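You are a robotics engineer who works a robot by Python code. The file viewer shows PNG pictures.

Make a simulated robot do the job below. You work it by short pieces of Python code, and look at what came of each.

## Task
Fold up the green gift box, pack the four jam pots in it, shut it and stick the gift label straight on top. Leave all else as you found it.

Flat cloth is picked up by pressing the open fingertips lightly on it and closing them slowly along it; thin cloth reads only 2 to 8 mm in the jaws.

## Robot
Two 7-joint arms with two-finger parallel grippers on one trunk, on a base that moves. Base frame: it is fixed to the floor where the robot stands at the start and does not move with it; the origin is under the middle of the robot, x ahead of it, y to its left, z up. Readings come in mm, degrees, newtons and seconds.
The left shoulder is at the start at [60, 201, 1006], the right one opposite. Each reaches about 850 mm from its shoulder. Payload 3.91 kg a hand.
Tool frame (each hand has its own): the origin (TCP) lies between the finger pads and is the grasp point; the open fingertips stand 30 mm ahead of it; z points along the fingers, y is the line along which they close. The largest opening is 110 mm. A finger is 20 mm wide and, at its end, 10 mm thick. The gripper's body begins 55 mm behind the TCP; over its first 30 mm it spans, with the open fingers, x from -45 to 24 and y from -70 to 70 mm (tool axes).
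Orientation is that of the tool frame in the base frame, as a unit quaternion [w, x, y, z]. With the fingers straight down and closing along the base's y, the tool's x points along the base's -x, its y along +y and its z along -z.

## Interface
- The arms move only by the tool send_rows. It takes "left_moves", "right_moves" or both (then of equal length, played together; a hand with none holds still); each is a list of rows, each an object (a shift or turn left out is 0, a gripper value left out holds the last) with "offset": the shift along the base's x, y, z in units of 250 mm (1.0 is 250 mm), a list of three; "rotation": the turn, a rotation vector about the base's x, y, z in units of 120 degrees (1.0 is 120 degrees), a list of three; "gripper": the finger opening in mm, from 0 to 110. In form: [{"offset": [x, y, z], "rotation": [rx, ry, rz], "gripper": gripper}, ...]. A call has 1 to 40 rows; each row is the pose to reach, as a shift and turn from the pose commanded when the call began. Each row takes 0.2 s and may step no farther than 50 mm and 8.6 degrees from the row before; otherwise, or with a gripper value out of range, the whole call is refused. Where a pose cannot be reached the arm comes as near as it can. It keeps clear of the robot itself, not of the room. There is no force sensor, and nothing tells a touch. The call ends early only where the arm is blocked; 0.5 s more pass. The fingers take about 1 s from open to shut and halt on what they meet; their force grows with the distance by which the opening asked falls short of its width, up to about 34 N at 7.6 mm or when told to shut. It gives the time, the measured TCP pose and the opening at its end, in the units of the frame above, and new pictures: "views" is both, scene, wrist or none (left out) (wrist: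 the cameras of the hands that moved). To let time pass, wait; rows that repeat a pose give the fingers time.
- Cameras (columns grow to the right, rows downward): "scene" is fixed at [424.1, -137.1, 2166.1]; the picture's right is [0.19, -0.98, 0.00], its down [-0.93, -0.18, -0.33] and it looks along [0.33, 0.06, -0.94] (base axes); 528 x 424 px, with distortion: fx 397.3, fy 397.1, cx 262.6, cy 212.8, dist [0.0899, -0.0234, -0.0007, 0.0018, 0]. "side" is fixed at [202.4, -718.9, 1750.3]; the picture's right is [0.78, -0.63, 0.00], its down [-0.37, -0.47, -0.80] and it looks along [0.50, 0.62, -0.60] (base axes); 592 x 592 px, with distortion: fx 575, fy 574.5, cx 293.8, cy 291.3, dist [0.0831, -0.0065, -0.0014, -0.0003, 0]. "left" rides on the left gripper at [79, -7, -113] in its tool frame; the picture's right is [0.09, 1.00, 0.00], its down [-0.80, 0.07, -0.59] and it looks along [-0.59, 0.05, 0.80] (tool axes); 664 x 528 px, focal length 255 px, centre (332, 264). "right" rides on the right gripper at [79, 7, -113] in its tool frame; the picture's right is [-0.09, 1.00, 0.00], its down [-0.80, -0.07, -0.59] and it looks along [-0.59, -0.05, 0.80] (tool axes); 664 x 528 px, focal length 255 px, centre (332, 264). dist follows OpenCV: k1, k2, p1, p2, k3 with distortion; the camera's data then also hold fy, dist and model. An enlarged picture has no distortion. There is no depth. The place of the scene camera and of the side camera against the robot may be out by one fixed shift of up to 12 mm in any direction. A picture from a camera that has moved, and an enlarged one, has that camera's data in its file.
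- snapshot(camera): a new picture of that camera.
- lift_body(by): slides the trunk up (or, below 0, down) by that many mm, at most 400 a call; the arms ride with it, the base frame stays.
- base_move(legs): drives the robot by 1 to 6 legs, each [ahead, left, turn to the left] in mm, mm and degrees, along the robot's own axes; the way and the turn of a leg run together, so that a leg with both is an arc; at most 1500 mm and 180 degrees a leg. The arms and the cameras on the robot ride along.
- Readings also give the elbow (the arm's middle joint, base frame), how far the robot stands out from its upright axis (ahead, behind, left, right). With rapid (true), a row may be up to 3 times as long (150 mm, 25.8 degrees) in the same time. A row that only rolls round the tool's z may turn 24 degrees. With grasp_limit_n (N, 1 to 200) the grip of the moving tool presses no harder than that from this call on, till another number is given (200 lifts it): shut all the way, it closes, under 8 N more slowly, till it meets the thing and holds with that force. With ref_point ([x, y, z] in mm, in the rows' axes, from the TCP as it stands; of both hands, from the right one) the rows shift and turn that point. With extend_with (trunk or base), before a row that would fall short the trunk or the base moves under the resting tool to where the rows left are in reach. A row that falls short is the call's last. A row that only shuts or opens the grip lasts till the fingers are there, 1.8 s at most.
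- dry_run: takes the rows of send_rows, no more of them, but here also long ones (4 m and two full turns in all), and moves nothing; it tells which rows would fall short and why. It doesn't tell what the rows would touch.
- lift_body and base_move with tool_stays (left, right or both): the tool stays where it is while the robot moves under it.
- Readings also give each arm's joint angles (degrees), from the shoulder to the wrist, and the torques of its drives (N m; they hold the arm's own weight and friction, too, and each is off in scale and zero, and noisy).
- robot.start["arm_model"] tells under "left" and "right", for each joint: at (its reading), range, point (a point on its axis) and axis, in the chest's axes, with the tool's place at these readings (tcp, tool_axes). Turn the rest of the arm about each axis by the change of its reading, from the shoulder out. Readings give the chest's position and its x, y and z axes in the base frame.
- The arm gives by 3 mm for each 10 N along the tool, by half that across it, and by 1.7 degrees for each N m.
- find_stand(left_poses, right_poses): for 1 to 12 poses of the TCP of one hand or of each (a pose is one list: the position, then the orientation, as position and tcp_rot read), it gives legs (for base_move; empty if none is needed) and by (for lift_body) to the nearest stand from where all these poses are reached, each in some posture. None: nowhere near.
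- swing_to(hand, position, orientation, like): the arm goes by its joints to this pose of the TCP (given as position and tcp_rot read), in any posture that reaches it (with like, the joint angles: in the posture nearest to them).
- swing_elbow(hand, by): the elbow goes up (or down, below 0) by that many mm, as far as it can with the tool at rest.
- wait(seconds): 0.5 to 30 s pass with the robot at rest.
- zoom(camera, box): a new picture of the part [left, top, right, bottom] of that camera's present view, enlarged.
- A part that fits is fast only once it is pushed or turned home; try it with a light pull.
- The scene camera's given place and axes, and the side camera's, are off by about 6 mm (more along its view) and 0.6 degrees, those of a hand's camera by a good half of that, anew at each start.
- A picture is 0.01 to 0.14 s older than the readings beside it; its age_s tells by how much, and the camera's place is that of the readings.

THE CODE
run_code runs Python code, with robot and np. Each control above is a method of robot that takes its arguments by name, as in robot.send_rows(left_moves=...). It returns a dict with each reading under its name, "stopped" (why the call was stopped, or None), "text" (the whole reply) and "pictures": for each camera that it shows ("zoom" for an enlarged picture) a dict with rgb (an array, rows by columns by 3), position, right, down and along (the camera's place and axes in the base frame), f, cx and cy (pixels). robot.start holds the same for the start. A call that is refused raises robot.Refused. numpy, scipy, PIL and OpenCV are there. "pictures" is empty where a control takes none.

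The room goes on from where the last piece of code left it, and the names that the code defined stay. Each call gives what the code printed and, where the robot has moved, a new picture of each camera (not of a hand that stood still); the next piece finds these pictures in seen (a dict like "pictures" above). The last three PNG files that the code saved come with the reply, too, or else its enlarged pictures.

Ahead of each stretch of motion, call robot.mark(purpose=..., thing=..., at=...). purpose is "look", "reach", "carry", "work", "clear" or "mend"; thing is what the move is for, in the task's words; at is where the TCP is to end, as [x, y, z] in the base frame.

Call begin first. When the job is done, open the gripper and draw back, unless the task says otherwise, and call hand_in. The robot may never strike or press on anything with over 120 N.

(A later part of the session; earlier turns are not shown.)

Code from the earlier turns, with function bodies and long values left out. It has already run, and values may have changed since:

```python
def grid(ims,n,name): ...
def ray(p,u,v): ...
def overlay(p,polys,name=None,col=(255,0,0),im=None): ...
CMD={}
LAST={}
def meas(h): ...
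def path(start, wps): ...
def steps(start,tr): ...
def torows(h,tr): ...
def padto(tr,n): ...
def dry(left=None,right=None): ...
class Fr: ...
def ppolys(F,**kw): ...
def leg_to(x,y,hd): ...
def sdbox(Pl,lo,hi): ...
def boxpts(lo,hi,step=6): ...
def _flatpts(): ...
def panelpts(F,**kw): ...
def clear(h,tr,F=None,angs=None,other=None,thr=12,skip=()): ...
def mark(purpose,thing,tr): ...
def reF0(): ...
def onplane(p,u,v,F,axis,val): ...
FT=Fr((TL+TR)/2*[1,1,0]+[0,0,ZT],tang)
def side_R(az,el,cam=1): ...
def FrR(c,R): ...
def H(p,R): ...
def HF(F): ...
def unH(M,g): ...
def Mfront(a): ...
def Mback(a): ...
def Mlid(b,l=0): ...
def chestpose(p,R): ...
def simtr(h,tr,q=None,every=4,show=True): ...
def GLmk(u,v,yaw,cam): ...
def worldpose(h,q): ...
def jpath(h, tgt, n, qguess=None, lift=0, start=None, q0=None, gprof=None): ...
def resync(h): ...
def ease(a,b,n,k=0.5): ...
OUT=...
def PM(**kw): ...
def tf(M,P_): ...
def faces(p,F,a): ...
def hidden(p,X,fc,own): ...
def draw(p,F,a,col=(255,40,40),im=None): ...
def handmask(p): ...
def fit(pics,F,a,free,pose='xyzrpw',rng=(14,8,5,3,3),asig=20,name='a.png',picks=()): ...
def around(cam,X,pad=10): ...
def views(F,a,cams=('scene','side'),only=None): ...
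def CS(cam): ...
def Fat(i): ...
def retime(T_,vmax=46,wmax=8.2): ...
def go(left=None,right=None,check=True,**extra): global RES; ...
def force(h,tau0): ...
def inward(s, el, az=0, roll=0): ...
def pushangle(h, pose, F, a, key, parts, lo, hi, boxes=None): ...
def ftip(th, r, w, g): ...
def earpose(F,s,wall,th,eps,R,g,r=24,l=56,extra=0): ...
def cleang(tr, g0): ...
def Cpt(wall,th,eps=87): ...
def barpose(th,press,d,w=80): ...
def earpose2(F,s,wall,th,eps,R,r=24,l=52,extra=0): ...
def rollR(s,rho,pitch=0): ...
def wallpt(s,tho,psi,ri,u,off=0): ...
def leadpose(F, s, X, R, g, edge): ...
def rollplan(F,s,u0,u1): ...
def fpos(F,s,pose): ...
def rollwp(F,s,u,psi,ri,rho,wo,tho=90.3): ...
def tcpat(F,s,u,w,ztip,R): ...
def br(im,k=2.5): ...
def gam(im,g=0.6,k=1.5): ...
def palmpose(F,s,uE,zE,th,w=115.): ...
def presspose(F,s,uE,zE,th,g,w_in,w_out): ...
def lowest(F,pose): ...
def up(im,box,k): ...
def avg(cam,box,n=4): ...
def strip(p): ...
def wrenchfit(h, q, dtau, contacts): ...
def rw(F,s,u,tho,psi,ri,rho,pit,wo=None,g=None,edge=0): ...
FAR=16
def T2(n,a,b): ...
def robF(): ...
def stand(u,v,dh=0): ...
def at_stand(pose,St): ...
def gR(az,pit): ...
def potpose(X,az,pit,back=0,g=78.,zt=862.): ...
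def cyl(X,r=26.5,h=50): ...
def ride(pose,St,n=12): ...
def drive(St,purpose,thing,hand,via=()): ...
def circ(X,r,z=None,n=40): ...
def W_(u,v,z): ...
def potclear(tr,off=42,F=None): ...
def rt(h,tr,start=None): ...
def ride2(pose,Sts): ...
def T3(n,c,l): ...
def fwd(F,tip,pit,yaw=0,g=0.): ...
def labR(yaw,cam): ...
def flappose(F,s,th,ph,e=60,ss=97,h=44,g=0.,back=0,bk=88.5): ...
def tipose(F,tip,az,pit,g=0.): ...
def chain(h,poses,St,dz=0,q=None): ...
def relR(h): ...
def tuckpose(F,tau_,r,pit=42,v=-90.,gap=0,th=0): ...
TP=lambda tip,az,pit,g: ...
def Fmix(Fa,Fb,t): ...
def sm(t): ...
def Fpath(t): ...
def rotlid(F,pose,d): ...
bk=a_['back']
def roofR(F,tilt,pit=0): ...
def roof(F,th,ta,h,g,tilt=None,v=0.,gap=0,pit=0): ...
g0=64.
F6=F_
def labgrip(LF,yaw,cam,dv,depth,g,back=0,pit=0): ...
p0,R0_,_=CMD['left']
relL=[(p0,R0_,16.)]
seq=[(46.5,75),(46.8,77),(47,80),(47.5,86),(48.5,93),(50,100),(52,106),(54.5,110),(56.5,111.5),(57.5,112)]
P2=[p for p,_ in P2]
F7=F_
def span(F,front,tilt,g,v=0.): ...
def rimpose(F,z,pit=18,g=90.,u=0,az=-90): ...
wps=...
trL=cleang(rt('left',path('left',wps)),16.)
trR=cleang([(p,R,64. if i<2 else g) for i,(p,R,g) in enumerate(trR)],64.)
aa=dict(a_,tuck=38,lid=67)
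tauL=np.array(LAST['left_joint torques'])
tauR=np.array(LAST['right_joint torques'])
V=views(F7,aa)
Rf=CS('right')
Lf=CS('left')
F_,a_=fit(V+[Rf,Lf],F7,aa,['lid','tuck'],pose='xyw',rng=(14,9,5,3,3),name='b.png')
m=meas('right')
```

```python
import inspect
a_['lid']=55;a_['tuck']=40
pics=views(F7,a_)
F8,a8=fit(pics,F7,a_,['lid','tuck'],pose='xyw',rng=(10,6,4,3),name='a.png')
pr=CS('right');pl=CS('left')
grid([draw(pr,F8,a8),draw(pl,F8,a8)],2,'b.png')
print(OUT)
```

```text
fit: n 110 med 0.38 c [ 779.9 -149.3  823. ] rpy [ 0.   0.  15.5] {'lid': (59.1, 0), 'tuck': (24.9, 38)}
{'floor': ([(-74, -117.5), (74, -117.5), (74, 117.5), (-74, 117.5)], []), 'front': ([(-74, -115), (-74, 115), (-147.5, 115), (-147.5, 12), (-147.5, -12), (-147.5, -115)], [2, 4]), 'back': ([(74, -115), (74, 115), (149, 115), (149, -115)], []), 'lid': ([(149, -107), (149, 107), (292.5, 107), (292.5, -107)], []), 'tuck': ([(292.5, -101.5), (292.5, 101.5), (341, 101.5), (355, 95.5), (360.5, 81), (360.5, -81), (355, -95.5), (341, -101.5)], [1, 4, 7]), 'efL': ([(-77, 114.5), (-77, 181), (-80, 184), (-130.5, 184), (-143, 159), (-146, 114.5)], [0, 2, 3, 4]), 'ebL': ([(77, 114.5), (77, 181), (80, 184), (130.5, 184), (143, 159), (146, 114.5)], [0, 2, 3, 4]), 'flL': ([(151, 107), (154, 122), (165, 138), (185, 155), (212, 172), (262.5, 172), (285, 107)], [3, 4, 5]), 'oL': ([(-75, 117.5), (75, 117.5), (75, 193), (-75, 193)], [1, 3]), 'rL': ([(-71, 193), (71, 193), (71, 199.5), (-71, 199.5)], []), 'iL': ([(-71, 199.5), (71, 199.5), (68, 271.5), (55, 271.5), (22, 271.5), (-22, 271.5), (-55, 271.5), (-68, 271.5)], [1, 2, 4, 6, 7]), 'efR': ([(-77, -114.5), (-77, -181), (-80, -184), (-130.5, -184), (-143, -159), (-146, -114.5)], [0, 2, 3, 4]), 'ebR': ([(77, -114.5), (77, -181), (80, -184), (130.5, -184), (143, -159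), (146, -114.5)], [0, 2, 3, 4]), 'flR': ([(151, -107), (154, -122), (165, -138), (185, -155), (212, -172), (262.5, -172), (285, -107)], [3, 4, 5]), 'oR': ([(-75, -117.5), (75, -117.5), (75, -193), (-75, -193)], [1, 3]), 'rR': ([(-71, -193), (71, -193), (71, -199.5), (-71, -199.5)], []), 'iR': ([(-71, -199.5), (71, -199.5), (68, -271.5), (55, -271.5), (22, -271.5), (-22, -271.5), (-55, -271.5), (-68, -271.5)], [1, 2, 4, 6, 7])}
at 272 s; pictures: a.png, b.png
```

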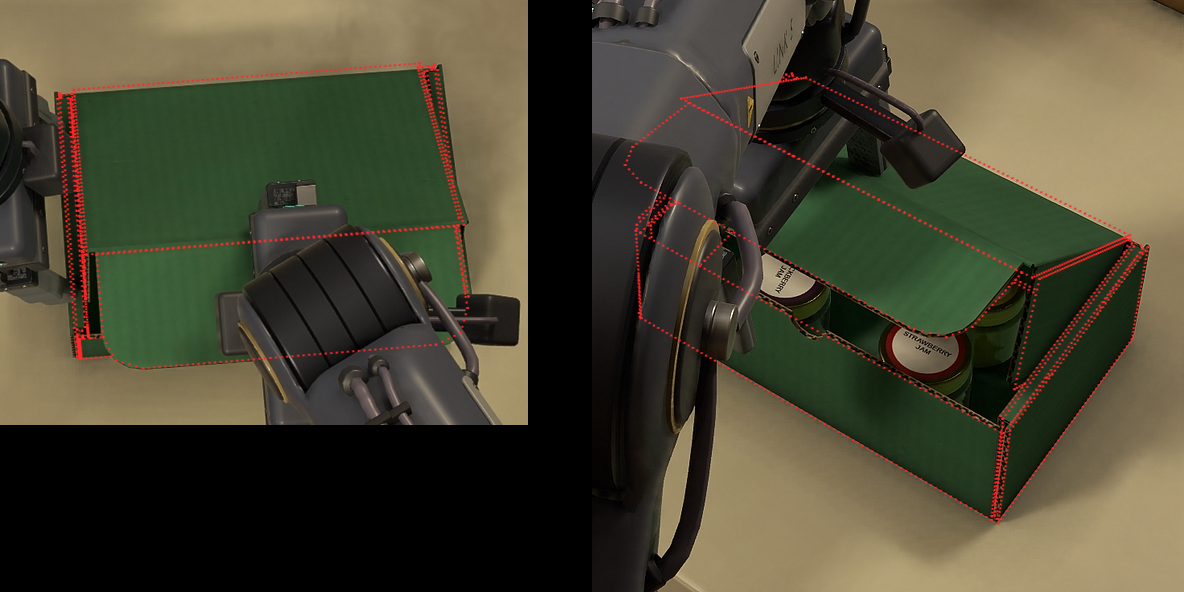

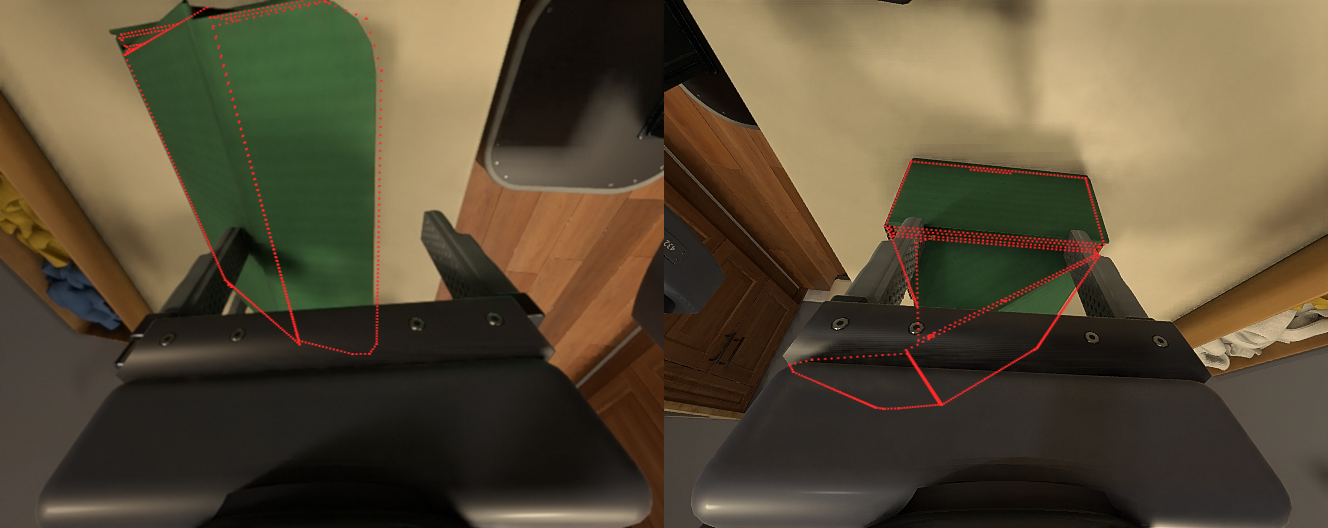

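```python
def prof(th,ta,v=0):
    Ms=PM(back=bk,lid=th,tuck=ta)
    return np.ravel(tf(Ms['lid'],[292.5,v,-2.8])),np.ravel(tf(Ms['tuck'],[360.5,v,-2.8])),np.ravel(tf(Ms['tuck'],[360.5,v,0]))
for th,ta in[(59,25),(57,30),(55,35),(55,40)]:
    print(th,ta,prof(th,ta))
X=np.vstack([F8.w([u,v,z]) for u in(-115,0) for v in(-120,-20) for z in(70,160)])
ps=around('side',X);psc=around('scene',X)
b=dict(a8);b['lid']=56;b['tuck']=32
grid([gam(ps['rgb'],0.7) if False else ps['rgb'],draw(ps,F8,b),psc['rgb'],draw(psc,F8,b)],2,'a.png')
grid([draw(pr,F8,b),draw(pl,F8,b)],2,'b.png')
print(force('right',tauR),force('left',tauL))
```

```text
59 25 (array([-45. ,   0. , 151.3]), array([-113. ,    0. ,  160.1]), array([-113.3,    0. ,  157.4]))
57 30 (array([-42.2,   0. , 155.5]), array([-110.7,    0. ,  160.8]), array([-110.9,    0. ,  158. ]))
55 35 (array([-39.2,   0. , 159.6]), array([-108. ,    0. ,  161.3]), array([-108.1,    0. ,  158.5]))
55 40 (array([-39.2,   0. , 159.6]), array([-108. ,    0. ,  155.4]), array([-107.8,    0. ,  152.6]))
[0. 0. 0.] [0. 0. 0.]
at 272 s; pictures: a.png, b.png
```

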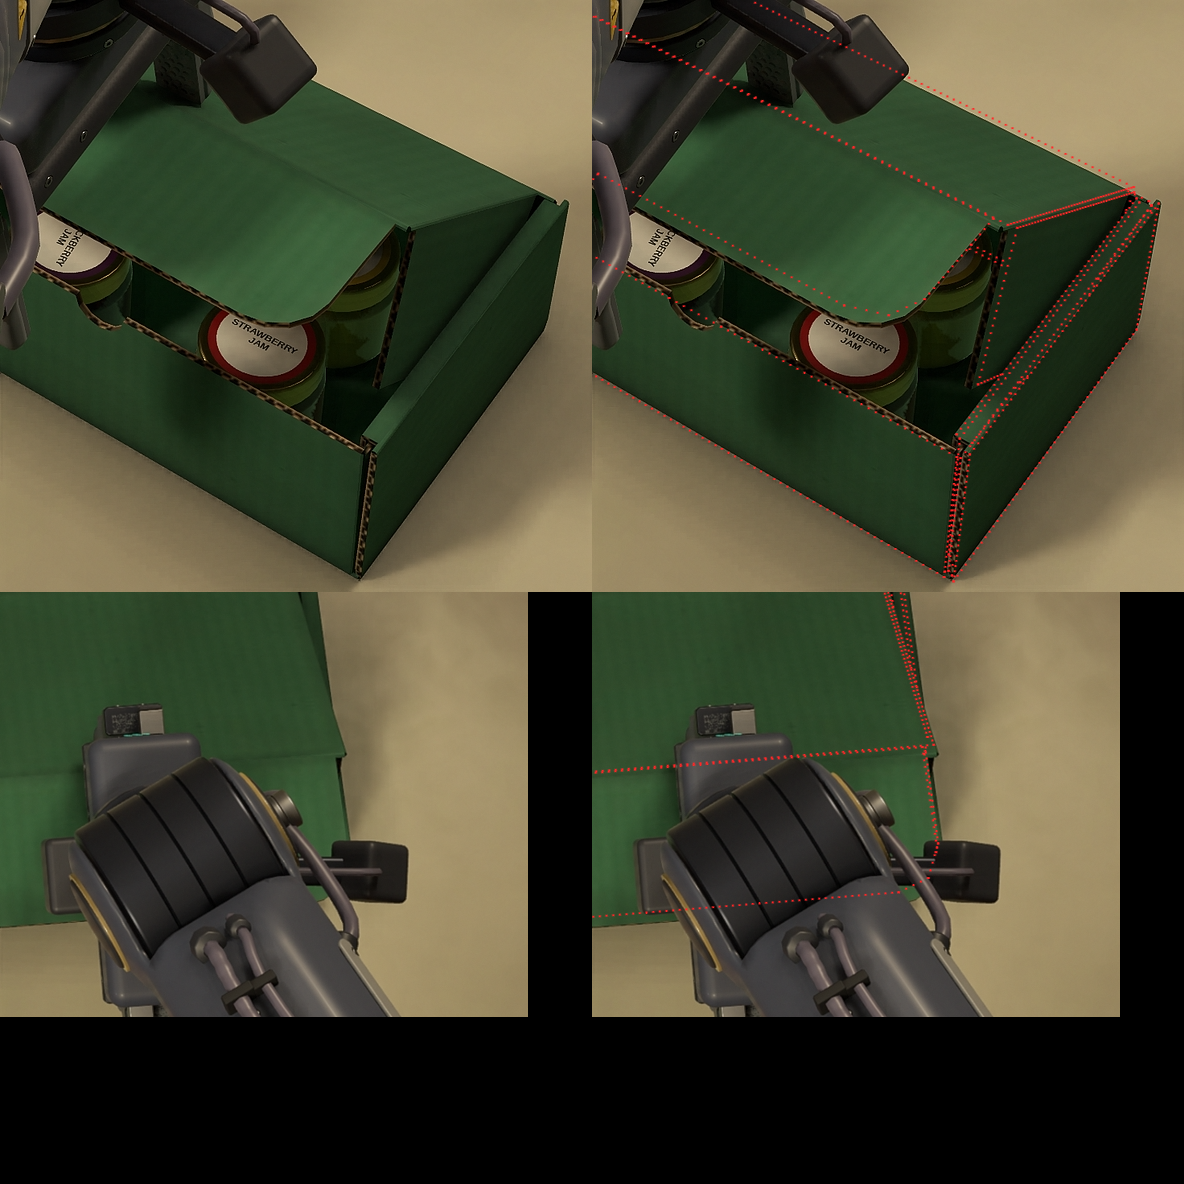

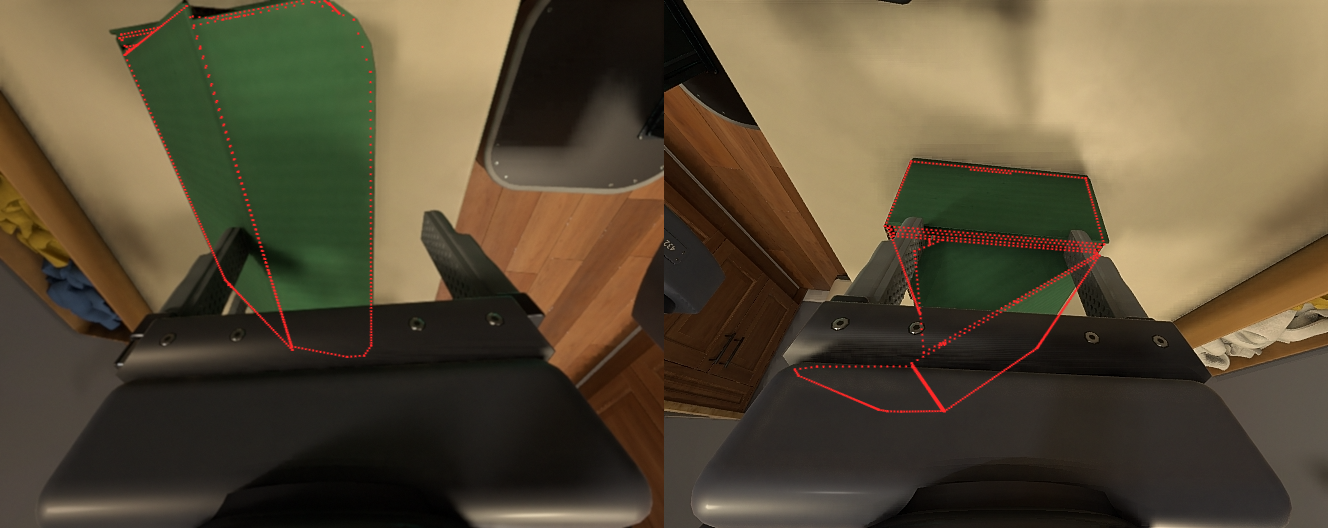

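```python
from scipy.optimize import fsolve,brentq
def Tof(th,ta):
    Ms=PM(back=bk,lid=th,tuck=ta);return np.ravel(tf(Ms['tuck'],[360.5,0,-2.8]))[[0,2]]
def ikT(T): return fsolve(lambda x:Tof(*x)-T,[55,60])
def lidgap(th,X):
    Ml=PM(back=bk,lid=th)['lid'];nl=-Ml[:3,2];P=np.ravel(tf(Ml,[200,0,-2.8]));return (np.array([X[0],0,X[1]])-P)@nl
def hook(F,T,dep,gap,g=110,off=0,th=None):
    T=np.array(T,float)
    if th is None: th,ta=ikT(T)
    else: ta=np.nan
    def fr(t): t=np.radians(t);return T+dep*np.array([np.sin(t),-np.cos(t)])-off*np.array([np.cos(t),np.sin(t)])
    t=brentq(lambda t:lidgap(th,fr(t)+g*np.array([np.cos(np.radians(t)),np.sin(np.radians(t))]))-gap,-30,40)
    print('T',T,'lid %.1f tuck %.1f tilt %.1f'%(th,ta,t),'front',fr(t),'line %.1f'%np.degrees(np.arctan2(73.6-T[1],75.7-T[0])))
    return span(F,fr(t),t,g)
F_=F8
P0=hook(F8,(-113,159),15,1,off=4,th=57)
P1=hook(F8,(-108,155),15,3)
P2=hook(F8,(-101,146),15,5)
P3=hook(F8,(-88,120),15,5)
P4=hook(F8,(-67,95),15,3)
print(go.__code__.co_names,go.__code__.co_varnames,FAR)
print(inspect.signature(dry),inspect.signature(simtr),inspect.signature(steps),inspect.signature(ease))
trR=rt('right',path('right',[(*P0,4),(*P1,2),(*P2,2)]))
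trL=path('left',[(*rimpose(F8,63),4)])
trL=trL+[trL[-1]]*(len(trR)-len(trL))
print(len(trR),len(trL))
clear('right',trR+[P3,P4],None,None,other=('left',trL),thr=30)
try: print(dry(right=trR+path(P2,[(*P3,3),(*P4,3)])))
except Exception as e: print(e)
```

```text
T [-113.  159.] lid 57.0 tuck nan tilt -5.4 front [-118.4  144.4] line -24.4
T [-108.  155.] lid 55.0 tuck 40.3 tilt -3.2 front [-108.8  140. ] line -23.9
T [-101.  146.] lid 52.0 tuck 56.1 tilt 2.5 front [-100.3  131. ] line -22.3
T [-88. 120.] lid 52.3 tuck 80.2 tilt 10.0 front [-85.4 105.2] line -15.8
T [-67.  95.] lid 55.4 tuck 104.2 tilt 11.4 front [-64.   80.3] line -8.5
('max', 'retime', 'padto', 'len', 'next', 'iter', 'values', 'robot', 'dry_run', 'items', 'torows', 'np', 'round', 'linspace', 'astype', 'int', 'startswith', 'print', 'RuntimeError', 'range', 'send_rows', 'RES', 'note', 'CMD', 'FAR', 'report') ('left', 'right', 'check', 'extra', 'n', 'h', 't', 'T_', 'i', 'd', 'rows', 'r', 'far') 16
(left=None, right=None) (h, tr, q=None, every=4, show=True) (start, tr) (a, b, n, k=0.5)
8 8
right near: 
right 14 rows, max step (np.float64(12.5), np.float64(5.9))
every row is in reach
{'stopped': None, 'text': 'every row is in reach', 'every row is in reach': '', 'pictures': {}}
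at 272 s; pictures: scene, side
```

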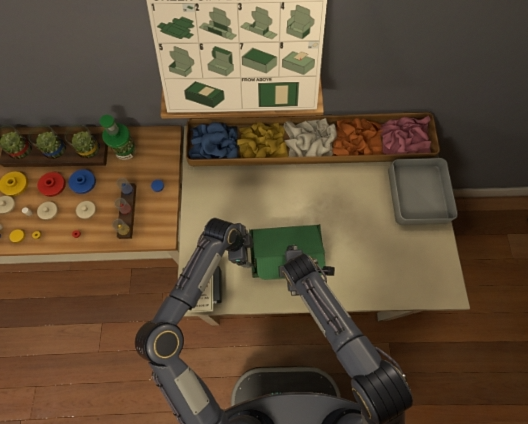

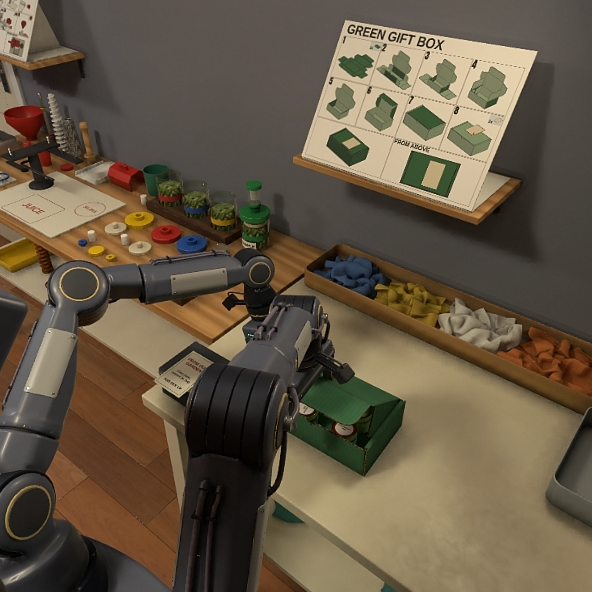

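```python
trR=rt('right',path('right',[(*P0,5),(*P1,2),(*P2,2)]))
trL=path('left',[(*rimpose(F8,63),4)])
mark('work','green gift box: hold it and fold the tuck flap under',trR)
go(left=trL,right=trR)
print('fR',F8.R.T@force('right',tauR),'fL',F8.R.T@force('left',tauL))
a8['lid']=52;a8['tuck']=56
pics=views(F8,a8)
F9,a9=fit(pics,F8,a8,['lid','tuck'],pose='xyw',rng=(10,6,4,3),name='a.png')
pr=CS('right');pl=CS('left')
grid([draw(pr,F9,a9),draw(pl,F9,a9)],2,'b.png')
```

```text
t 274.2 rows 9
left p [744.4 -22.2 925.4] dp [-0.4  0.1 10.9] dR [-0.8  0.   0.3] g 89.9 q [ 18  55  44  63 -38  74 -64] tau [-5.52, -5.14, -1.06, -0.97, -0.56, -0.44, 0.0]
right p [ 730.1 -161.7  986.6] dp [-4.8  0.1  0.2] dR [-0.   0.2 -0.1] g 110.2 q [-38  54 -21  58  -2  77 -69] tau [-5.13, -15.3, 0.07, -6.67, -0.07, -0.23, 0.06]
fR [ 2.   0.8 -7. ] fL [ 0.1 -0.9 13.9]
fit: n 106 med 0.38 c [ 780.  -149.2  823. ] rpy [ 0.   0.  15.5] {'lid': (54.2, 0), 'tuck': (33.0, 35)}
at 274 s; pictures: scene, right, left, side, a.png, b.png
```

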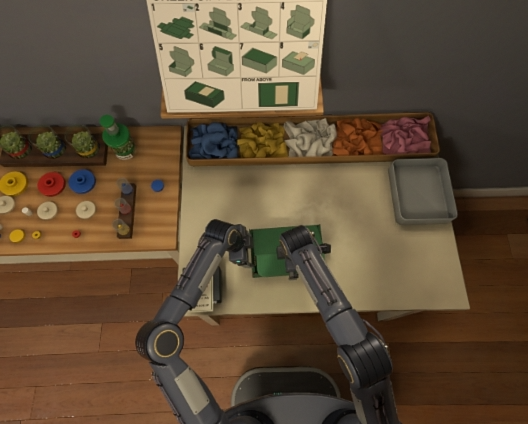

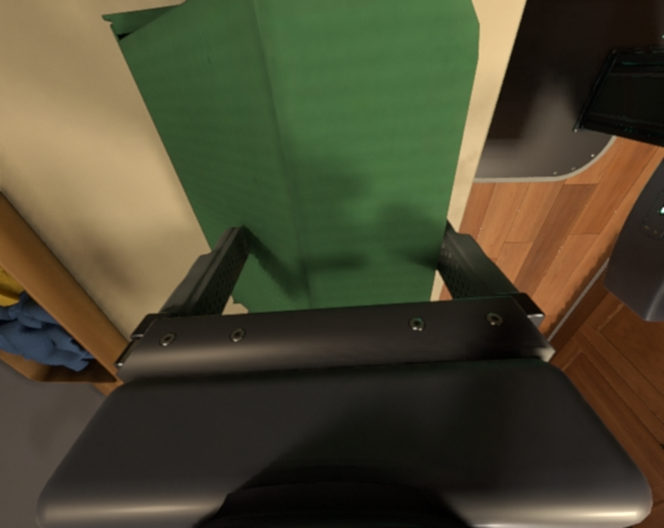

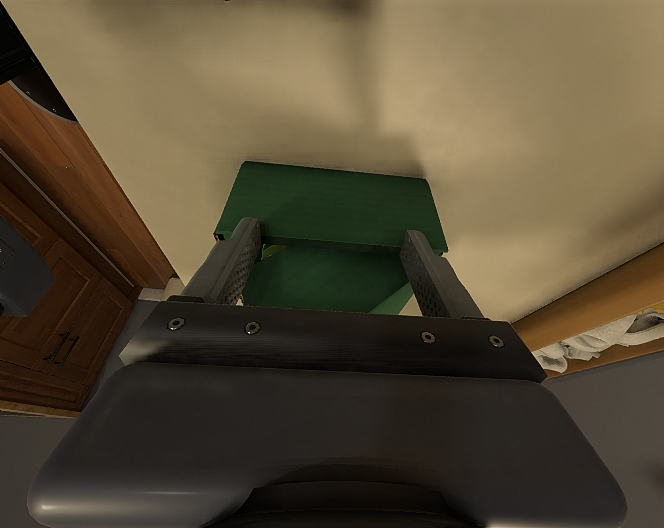

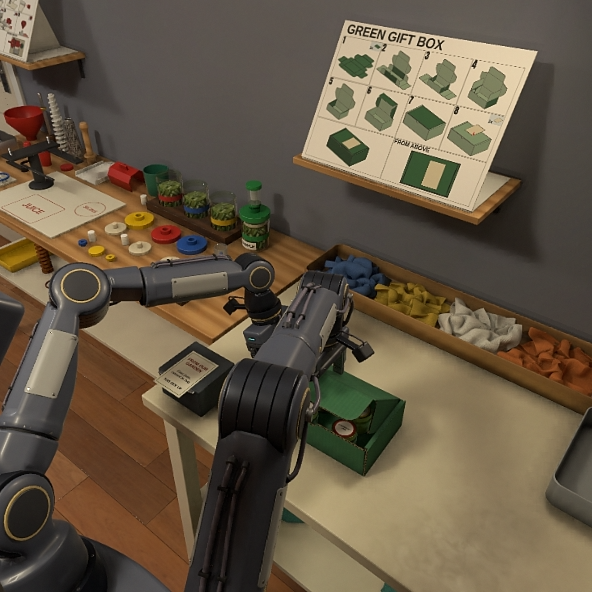

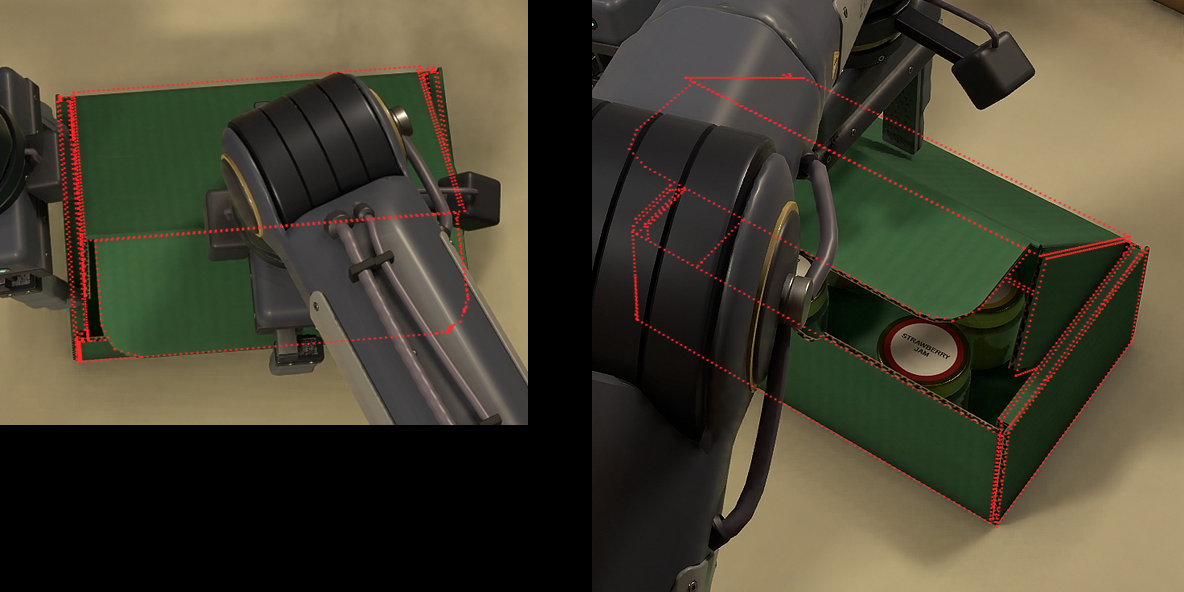

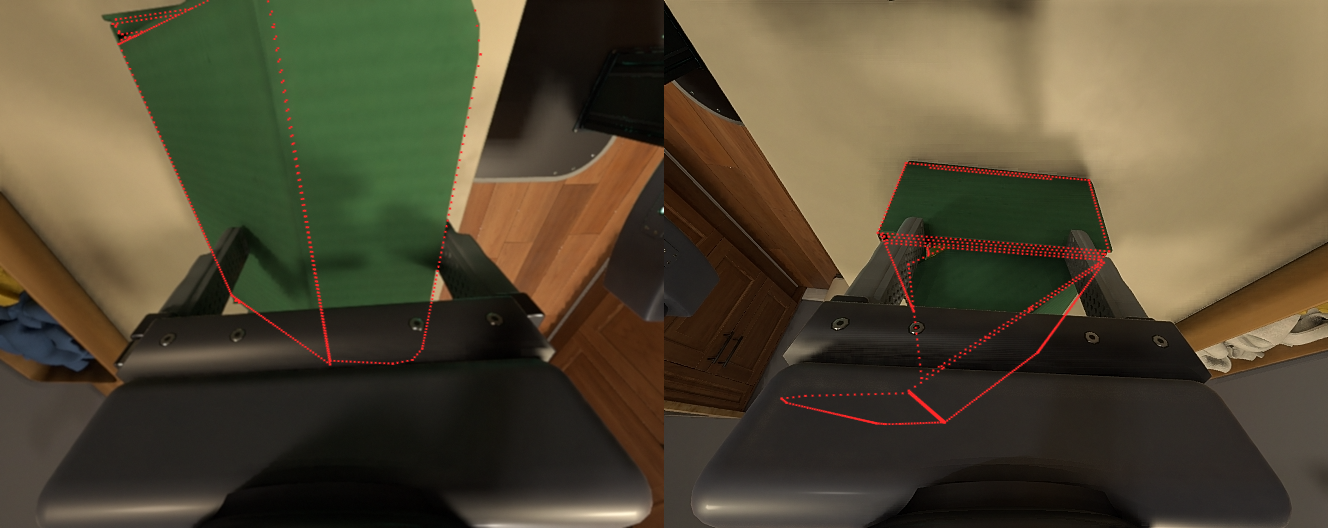

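```python
z1=avg('right',[380,170,520,310]);z2=avg('right',[190,190,330,330])
pm,Rm,gm_=meas('right') if len(meas('right'))==3 else (*meas('right'),110)
def handlines(pm,Rm,g=110):
    L=[]
    for s in(1,-1):
        L.append([pm+Rm@[x,s*g/2,30] for x in(-10,10)])
        for x in(-10,10): L.append([pm+Rm@[x,s*g/2,z] for z in(30,-10)])
        for z in(20,10,0,-10): L.append([pm+Rm@[10,s*g/2,z]])
    return L
L=handlines(pm,Rm)
for s in(1,-1): print(F9.l(pm+Rm@[0,s*55,30]))
grid([gam(z1['rgb']) if False else np.clip(255*(z1['rgb']/255.)**0.6,0,255).astype(np.uint8),overlay(z1,L),np.clip(255*(z2['rgb']/255.)**0.6,0,255).astype(np.uint8),overlay(z2,L)],2,'a.png')
# crease & edge lines from the right camera, as planes through the camera
def sight(p,uv):
    d=F9.R.T@np.ravel(ray(p,*uv)[1] if isinstance(ray(p,*uv),tuple) else ray(p,*uv));o=np.ravel(F9.l(p['position']));return o,d
print(F9.l(pr['position']))
```

```text
[-105.1    1.3  131.4]
[  4.8   1.2 135.8]
[-61.6 -80.2 277.3]
at 274 s; pictures: a.png
```

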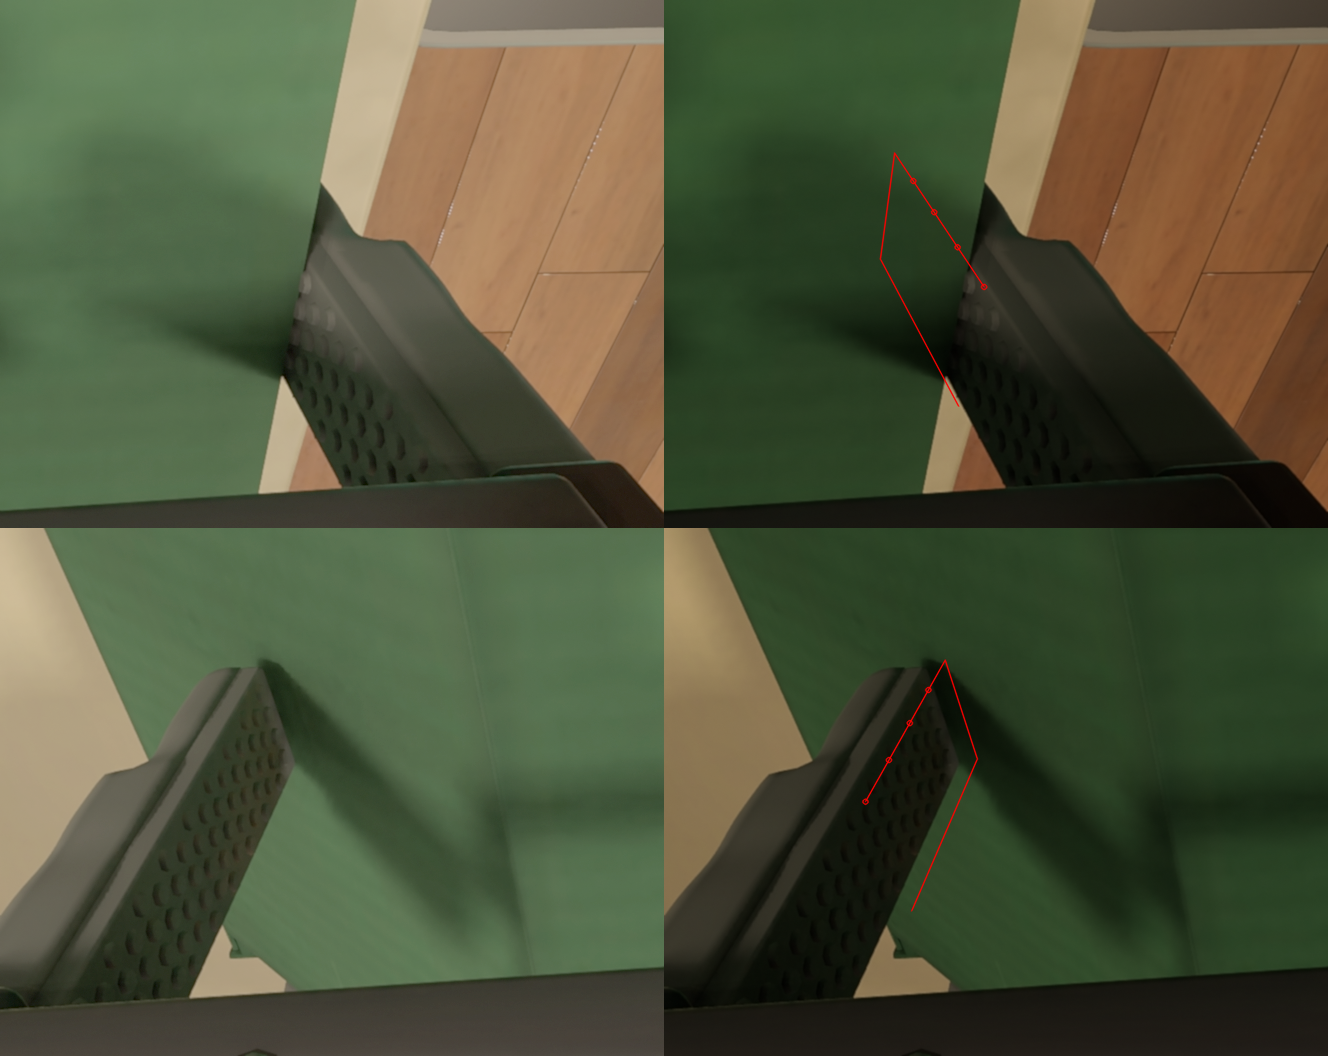

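```python
pr=avg('right',[0,0,664,528])
def sl(p,u,v,F=None):
    F=F or F9;o,d=ray(p,u,v);o=np.ravel(F.l(o));d=F.R.T@d;return o[[0,2]],d[[0,2]]/np.linalg.norm(d[[0,2]]),d
for nm,p,pts in(('crease',z2,[(447,20),(478,200),(520,420)]),('tip',z1,[(355,5),(322,180),(281,378),(260,490)]),('hinge',z2,[(47,5),(100,120),(148,228)])):
    for q in pts:
        o,d,_=sl(p,*q);print(nm,o,'u at z=165: %.1f'%(o[0]+d[0]*(165-o[1])/d[1]),' z=76: %.1f'%(o[0]+d[0]*(76-o[1])/d[1]))
X=np.vstack([F9.w([u,v,z]) for u in(-115,80) for v in(-120,-90) for z in(70,170)])
ps=around('side',X);psc=around('scene',np.vstack([F9.w([u,v,z]) for u in(-115,80) for v in(40,125) for z in(70,170)]))
b=dict(a9);b['lid']=52;b['tuck']=38
G=lambda p:np.clip(255*(p['rgb']/255.)**0.6,0,255).astype(np.uint8)
grid([G(ps),draw(ps,F9,b),G(psc),draw(psc,F9,b)],2,'a.png')
```

```text
crease [-61.6 277.3] u at z=165: -34.1  z=76: -12.2
crease [-61.6 277.3] u at z=165: -33.5  z=76: -11.2
crease [-61.6 277.3] u at z=165: -33.2  z=76: -10.7
tip [-61.6 277.3] u at z=165: -106.8  z=76: -142.7
tip [-61.6 277.3] u at z=165: -107.0  z=76: -143.0
tip [-61.6 277.3] u at z=165: -106.7  z=76: -142.5
tip [-61.6 277.3] u at z=165: -106.9  z=76: -142.7
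hinge [-61.6 277.3] u at z=165: 15.1  z=76: 75.9
hinge [-61.6 277.3] u at z=165: 14.9  z=76: 75.6
hinge [-61.6 277.3] u at z=165: 15.0  z=76: 75.7
at 274 s; pictures: a.png
```

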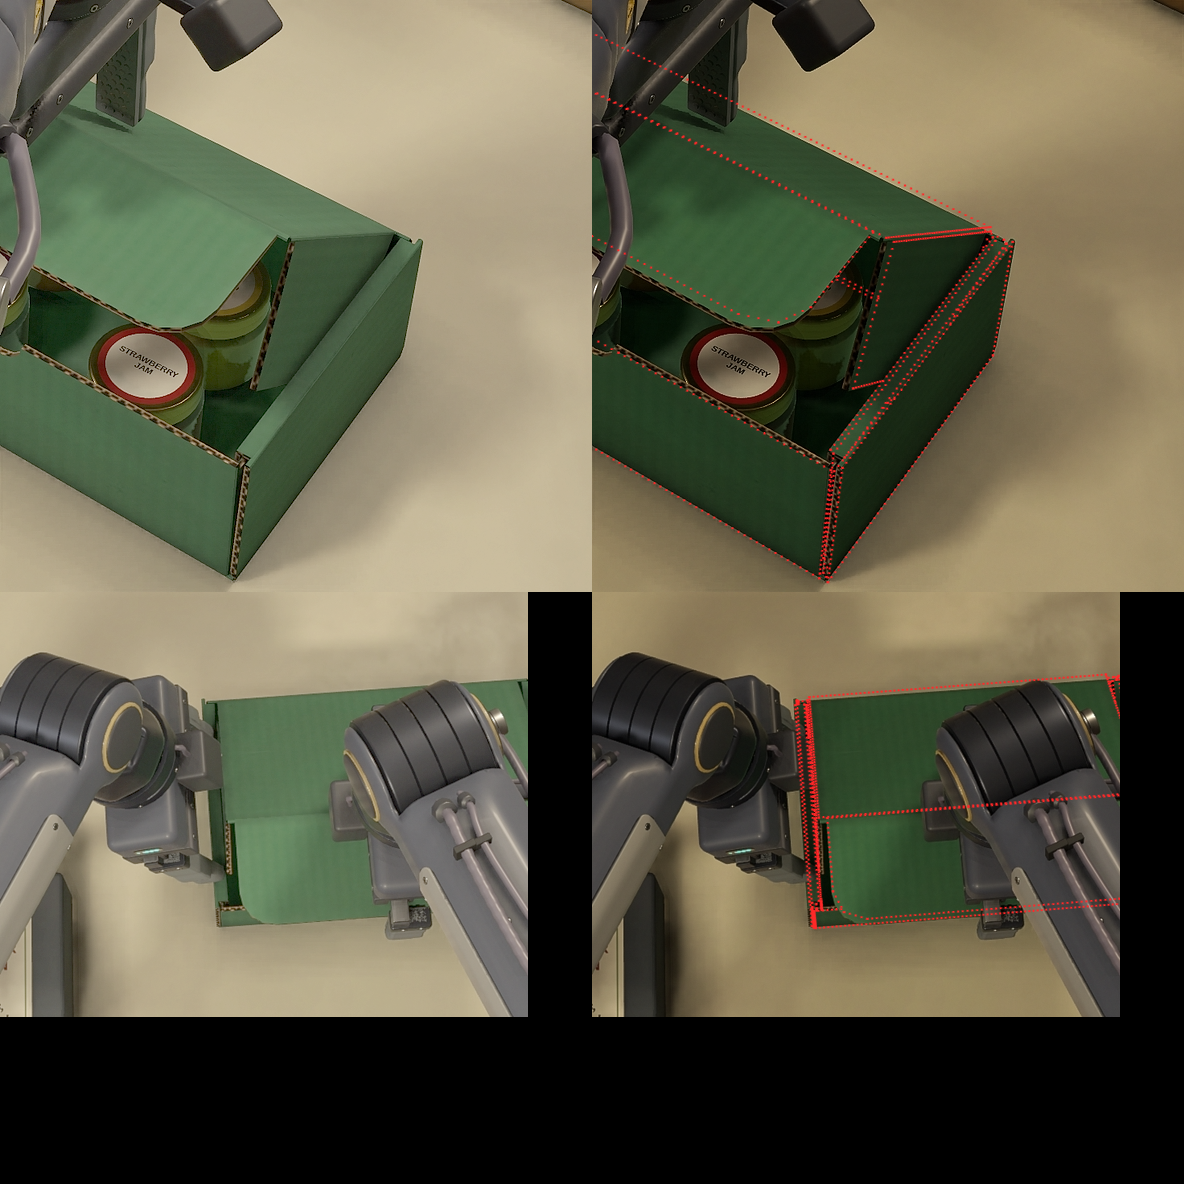

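```python
H2=np.array([75.8,76.]);L1,L2=141.5,72.5
cs=lambda a:np.array([np.cos(np.radians(a)),np.sin(np.radians(a))])
def CT(e,ta):
    C=H2+L1*cs(180-e);return C,C+L2*cs(180-e+ta)
def ik2(T):
    D=np.array(T,float)-H2;d=np.linalg.norm(D);ta=np.degrees(np.arccos((d*d-L1**2-L2**2)/(2*L1*L2)))
    al=np.degrees(np.arctan2(L2*cs(ta)[1],L1+L2*cs(ta)[0]));return np.degrees(np.arctan2(D[1],-D[0]))+al,ta
def hook2(F,T,dep,gap,g=110,off=0,dz=0):
    T=np.array(T,float);e,ta=ik2(T);n=cs(90-e)
    fr=lambda t:T+dep*cs(t-90)-off*cs(t)+[0,dz]
    t=brentq(lambda t:(fr(t)+g*cs(t)-H2)@n-gap,-30,40)
    print('T',T,'e %.1f tuck %.1f tilt %.1f'%(e,ta,t),'front',fr(t),'rear',fr(t)+g*cs(t),'fric %.0f'%(t-np.degrees(np.arctan2(H2[1]-T[1],H2[0]-T[0]))))
    return span(F,fr(t),t,g)
T0=CT(30,33)[1]
Q0=span(F9,(-116,132),2,110)
Q1=hook2(F9,T0,11,0,off=4)
Q2=hook2(F9,T0,11,0,off=-3)
Q3=hook2(F9,(-111,137),11,2,off=-4)
Q4=hook2(F9,(-96,119),11,3,off=-4)
Q5=hook2(F9,(-70,96),11,3,off=-3)
Q6=hook2(F9,(-57,84),11,3,off=-3)
Q7=hook2(F9,(-54,63),11,2,off=-3)
trR=rt('right',path('right',[(*Q0,2),(*Q1,3),(*Q2,3),(*Q3,3)]))
mark('mend','green gift box: hook the tuck flap lower on the pad and fold it',trR)
go(right=trR)
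def state(F,e,ta):
    pm,Rm=meas('right')[:2];g=CMD['right'][2]
    print('front',F.l(pm+Rm@[0,g/2,30]),'rear',F.l(pm+Rm@[0,-g/2,30]))
    a=dict(a9);a['lid']=91.3-e;a['tuck']=ta
    Fn,an=fit(views(F,a),F,a,['lid','tuck'],pose='xyw',rng=(10,6,4,3),name='a.png')
    T=Tof(an['lid'],an['tuck']);print('T',T,ik2(T),'box shift',F8.l(Fn.c))
    return Fn,an
Fa,aa=state(F9,33,45)
z1=avg('right',[370,160,530,320])
grid([G(z1),overlay(z1,handlines(*meas('right')[:2]))],2,'b.png')
```

```text
T [-119.1  143. ] e 30.0 tuck 33.0 tilt -2.3 front [-123.6  132.1] rear [-13.7 127.7] fric 17
T [-119.1  143. ] e 30.0 tuck 33.0 tilt -4.1 front [-116.9  131.8] rear [ -7.2 123.9] fric 15
T [-111.  137.] e 34.4 tuck 49.5 tilt 1.0 front [-106.8  126.1] rear [  3.2 128.1] fric 19
T [-96. 119.] e 37.1 tuck 72.7 tilt 7.5 front [-90.6 108.6] rear [ 18.5 123.1] fric 22
T [-70.  96.] e 36.8 tuck 100.2 tilt 9.7 front [-65.2  85.7] rear [ 43.2 104.1] fric 17
T [-57.  84.] e 33.9 tuck 111.7 tilt 10.0 front [-52.1  73.7] rear [56.2 92.8] fric 13
T [-54.  63.] e 24.9 tuck 113.7 tilt 17.7 front [-47.8  53.4] rear [57.  86.9] fric 12
t 276.9 rows 11
right p [ 727.1 -164.3  979.5] dp [-2.4 -1.1 -0.6] dR [ 0.3  0.6 -0.1] g 109.8 q [-37  54 -20  58  -2  77 -69] tau [-4.74, -15.77, -0.48, -6.86, -0.51, -0.63, 0.05]
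front [-109.7   -0.1  126. ] rear [  0.3  -0.3 127. ]
fit: n 100 med 0.33 c [ 780.2 -149.1  823. ] rpy [ 0.   0.  15.3] {'lid': (58.7, 0), 'tuck': (45.9, 33)}
T [-111.8  136.5] (np.float64(33.88787546600132), np.float64(48.58754688349922)) box shift [0.3 0.1 0. ]
at 277 s; pictures: scene, right, side, a.png, b.png
```

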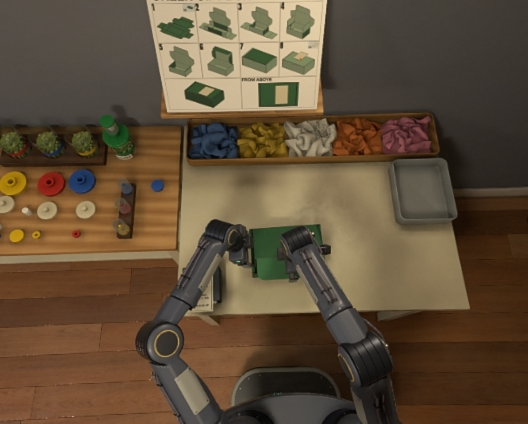

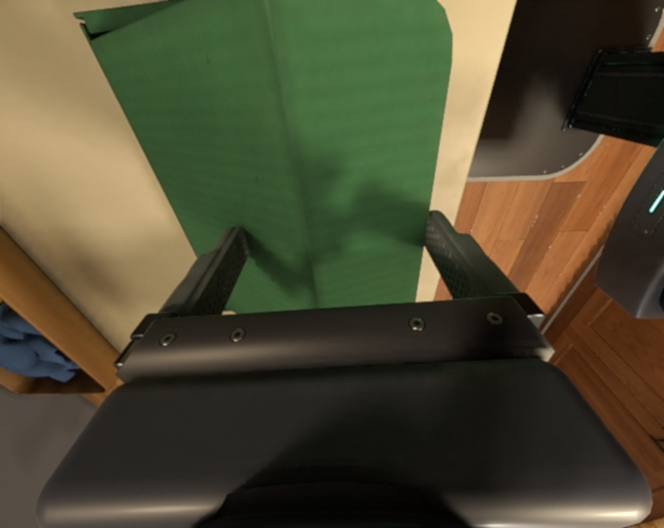

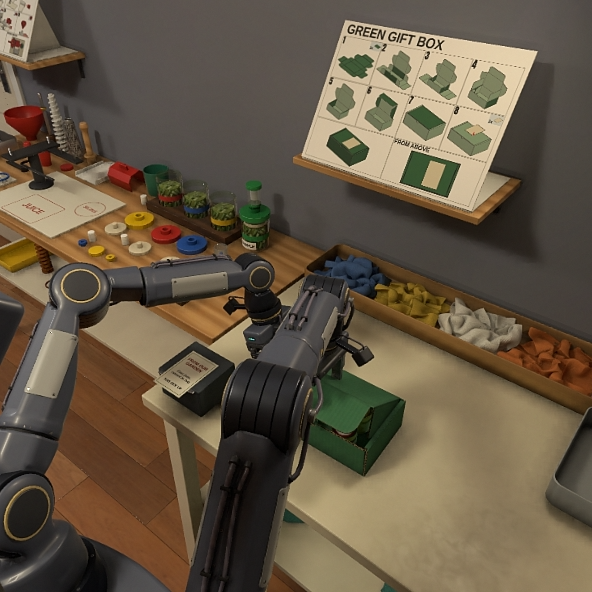

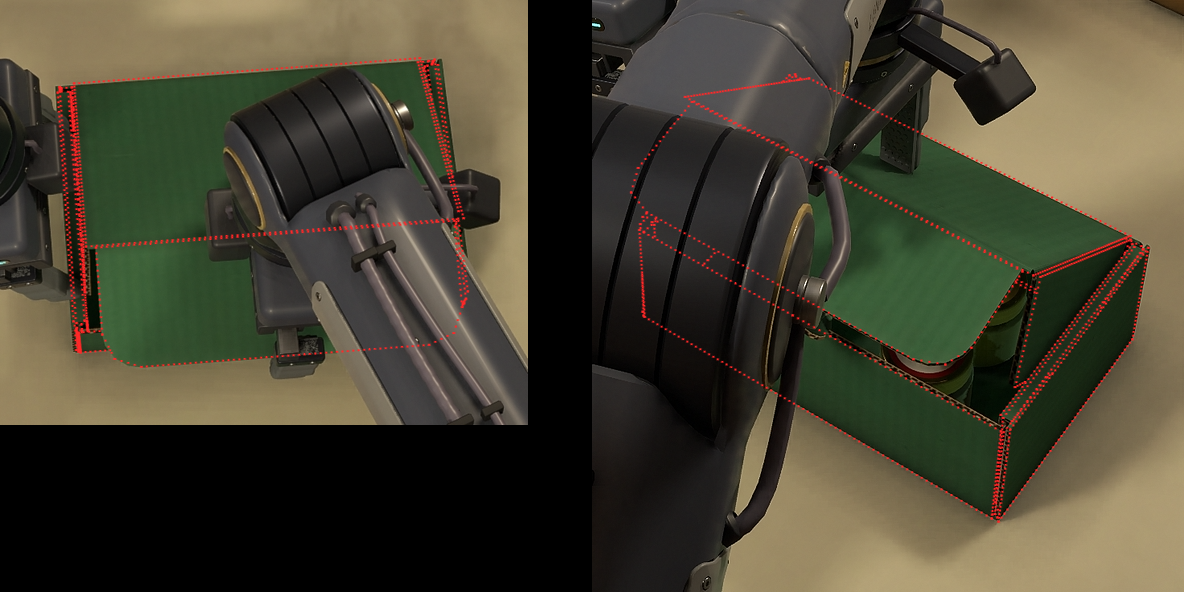

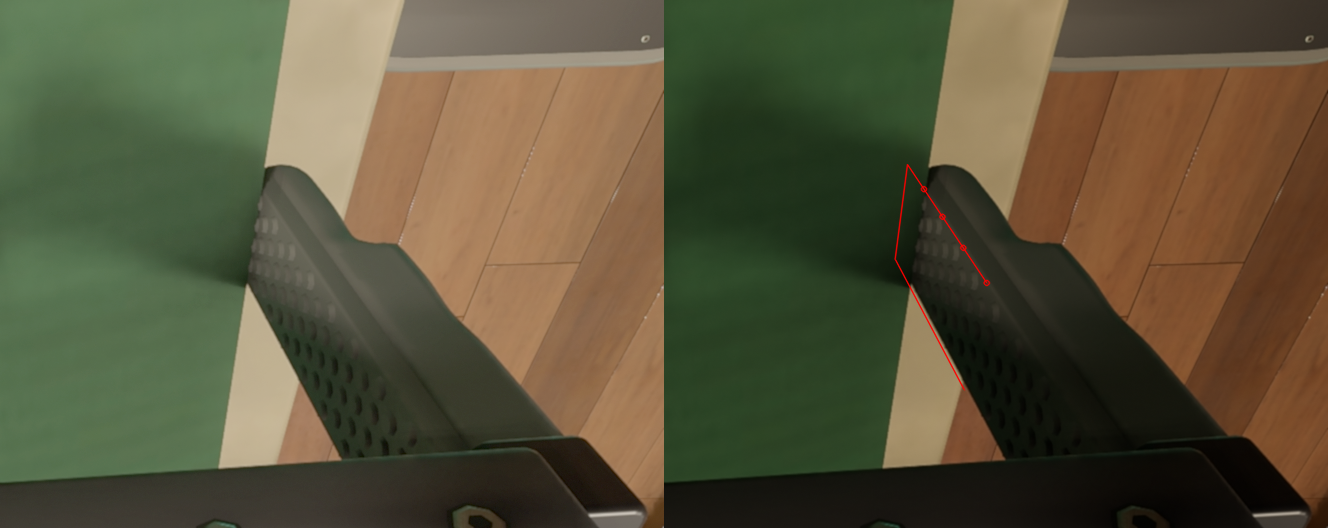

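```python
Q4=hook2(Fa,(-96,119),10,3,off=-4)
Q5=hook2(Fa,(-72,98),10,3,off=-3)
Q6=hook2(Fa,(-58,87),10,3,off=-3)
trR=rt('right',path('right',[(*Q4,3),(*Q5,3),(*Q6,2)]))
mark('work','green gift box: fold the tuck flap under',trR)
go(right=trR)
Fb,ab=state(Fa,35,110)
pl=CS('left');pr=CS('right')
X=np.vstack([Fb.w([u,v,z]) for u in(-90,-20) for v in(-120,20) for z in(50,160)])
ps=around('side',X)
grid([G(ps),draw(ps,Fb,ab)],2,'b.png')
```

```text
T [-96. 119.] e 37.1 tuck 72.7 tilt 7.1 front [-90.8 109.6] rear [ 18.4 123.1] fric 21
T [-72.  98.] e 37.2 tuck 98.3 tilt 9.1 front [-67.5  88.6] rear [ 41.2 106. ] fric 18
T [-58.  87.] e 35.0 tuck 110.7 tilt 8.6 front [-53.5  77.6] rear [55.2 94.1] fric 13
t 279.0 rows 8
right p [ 776.  -150.6  940. ] dp [-0.7 -0.5  1.5] dR [ 0.  -0.2 -0.1] g 109.8 q [-35  60 -22  55  -2  66 -70] tau [-4.93, -14.08, 0.1, -5.31, 0.02, -0.11, 0.09]
front [-54.2  -0.2  78.9] rear [54.5 -0.4 95.8]
fit: n 127 med 0.51 c [ 779.5 -150.   823. ] rpy [ 0.   0.  15.7] {'lid': (54.0, 0), 'tuck': (113.7, 31)}
T [-55.8  94.8] (np.float64(38.53980038962221), np.float64(111.757036904348)) box shift [-0.6 -0.5  0. ]
at 279 s; pictures: scene, right, side, a.png, b.png
```

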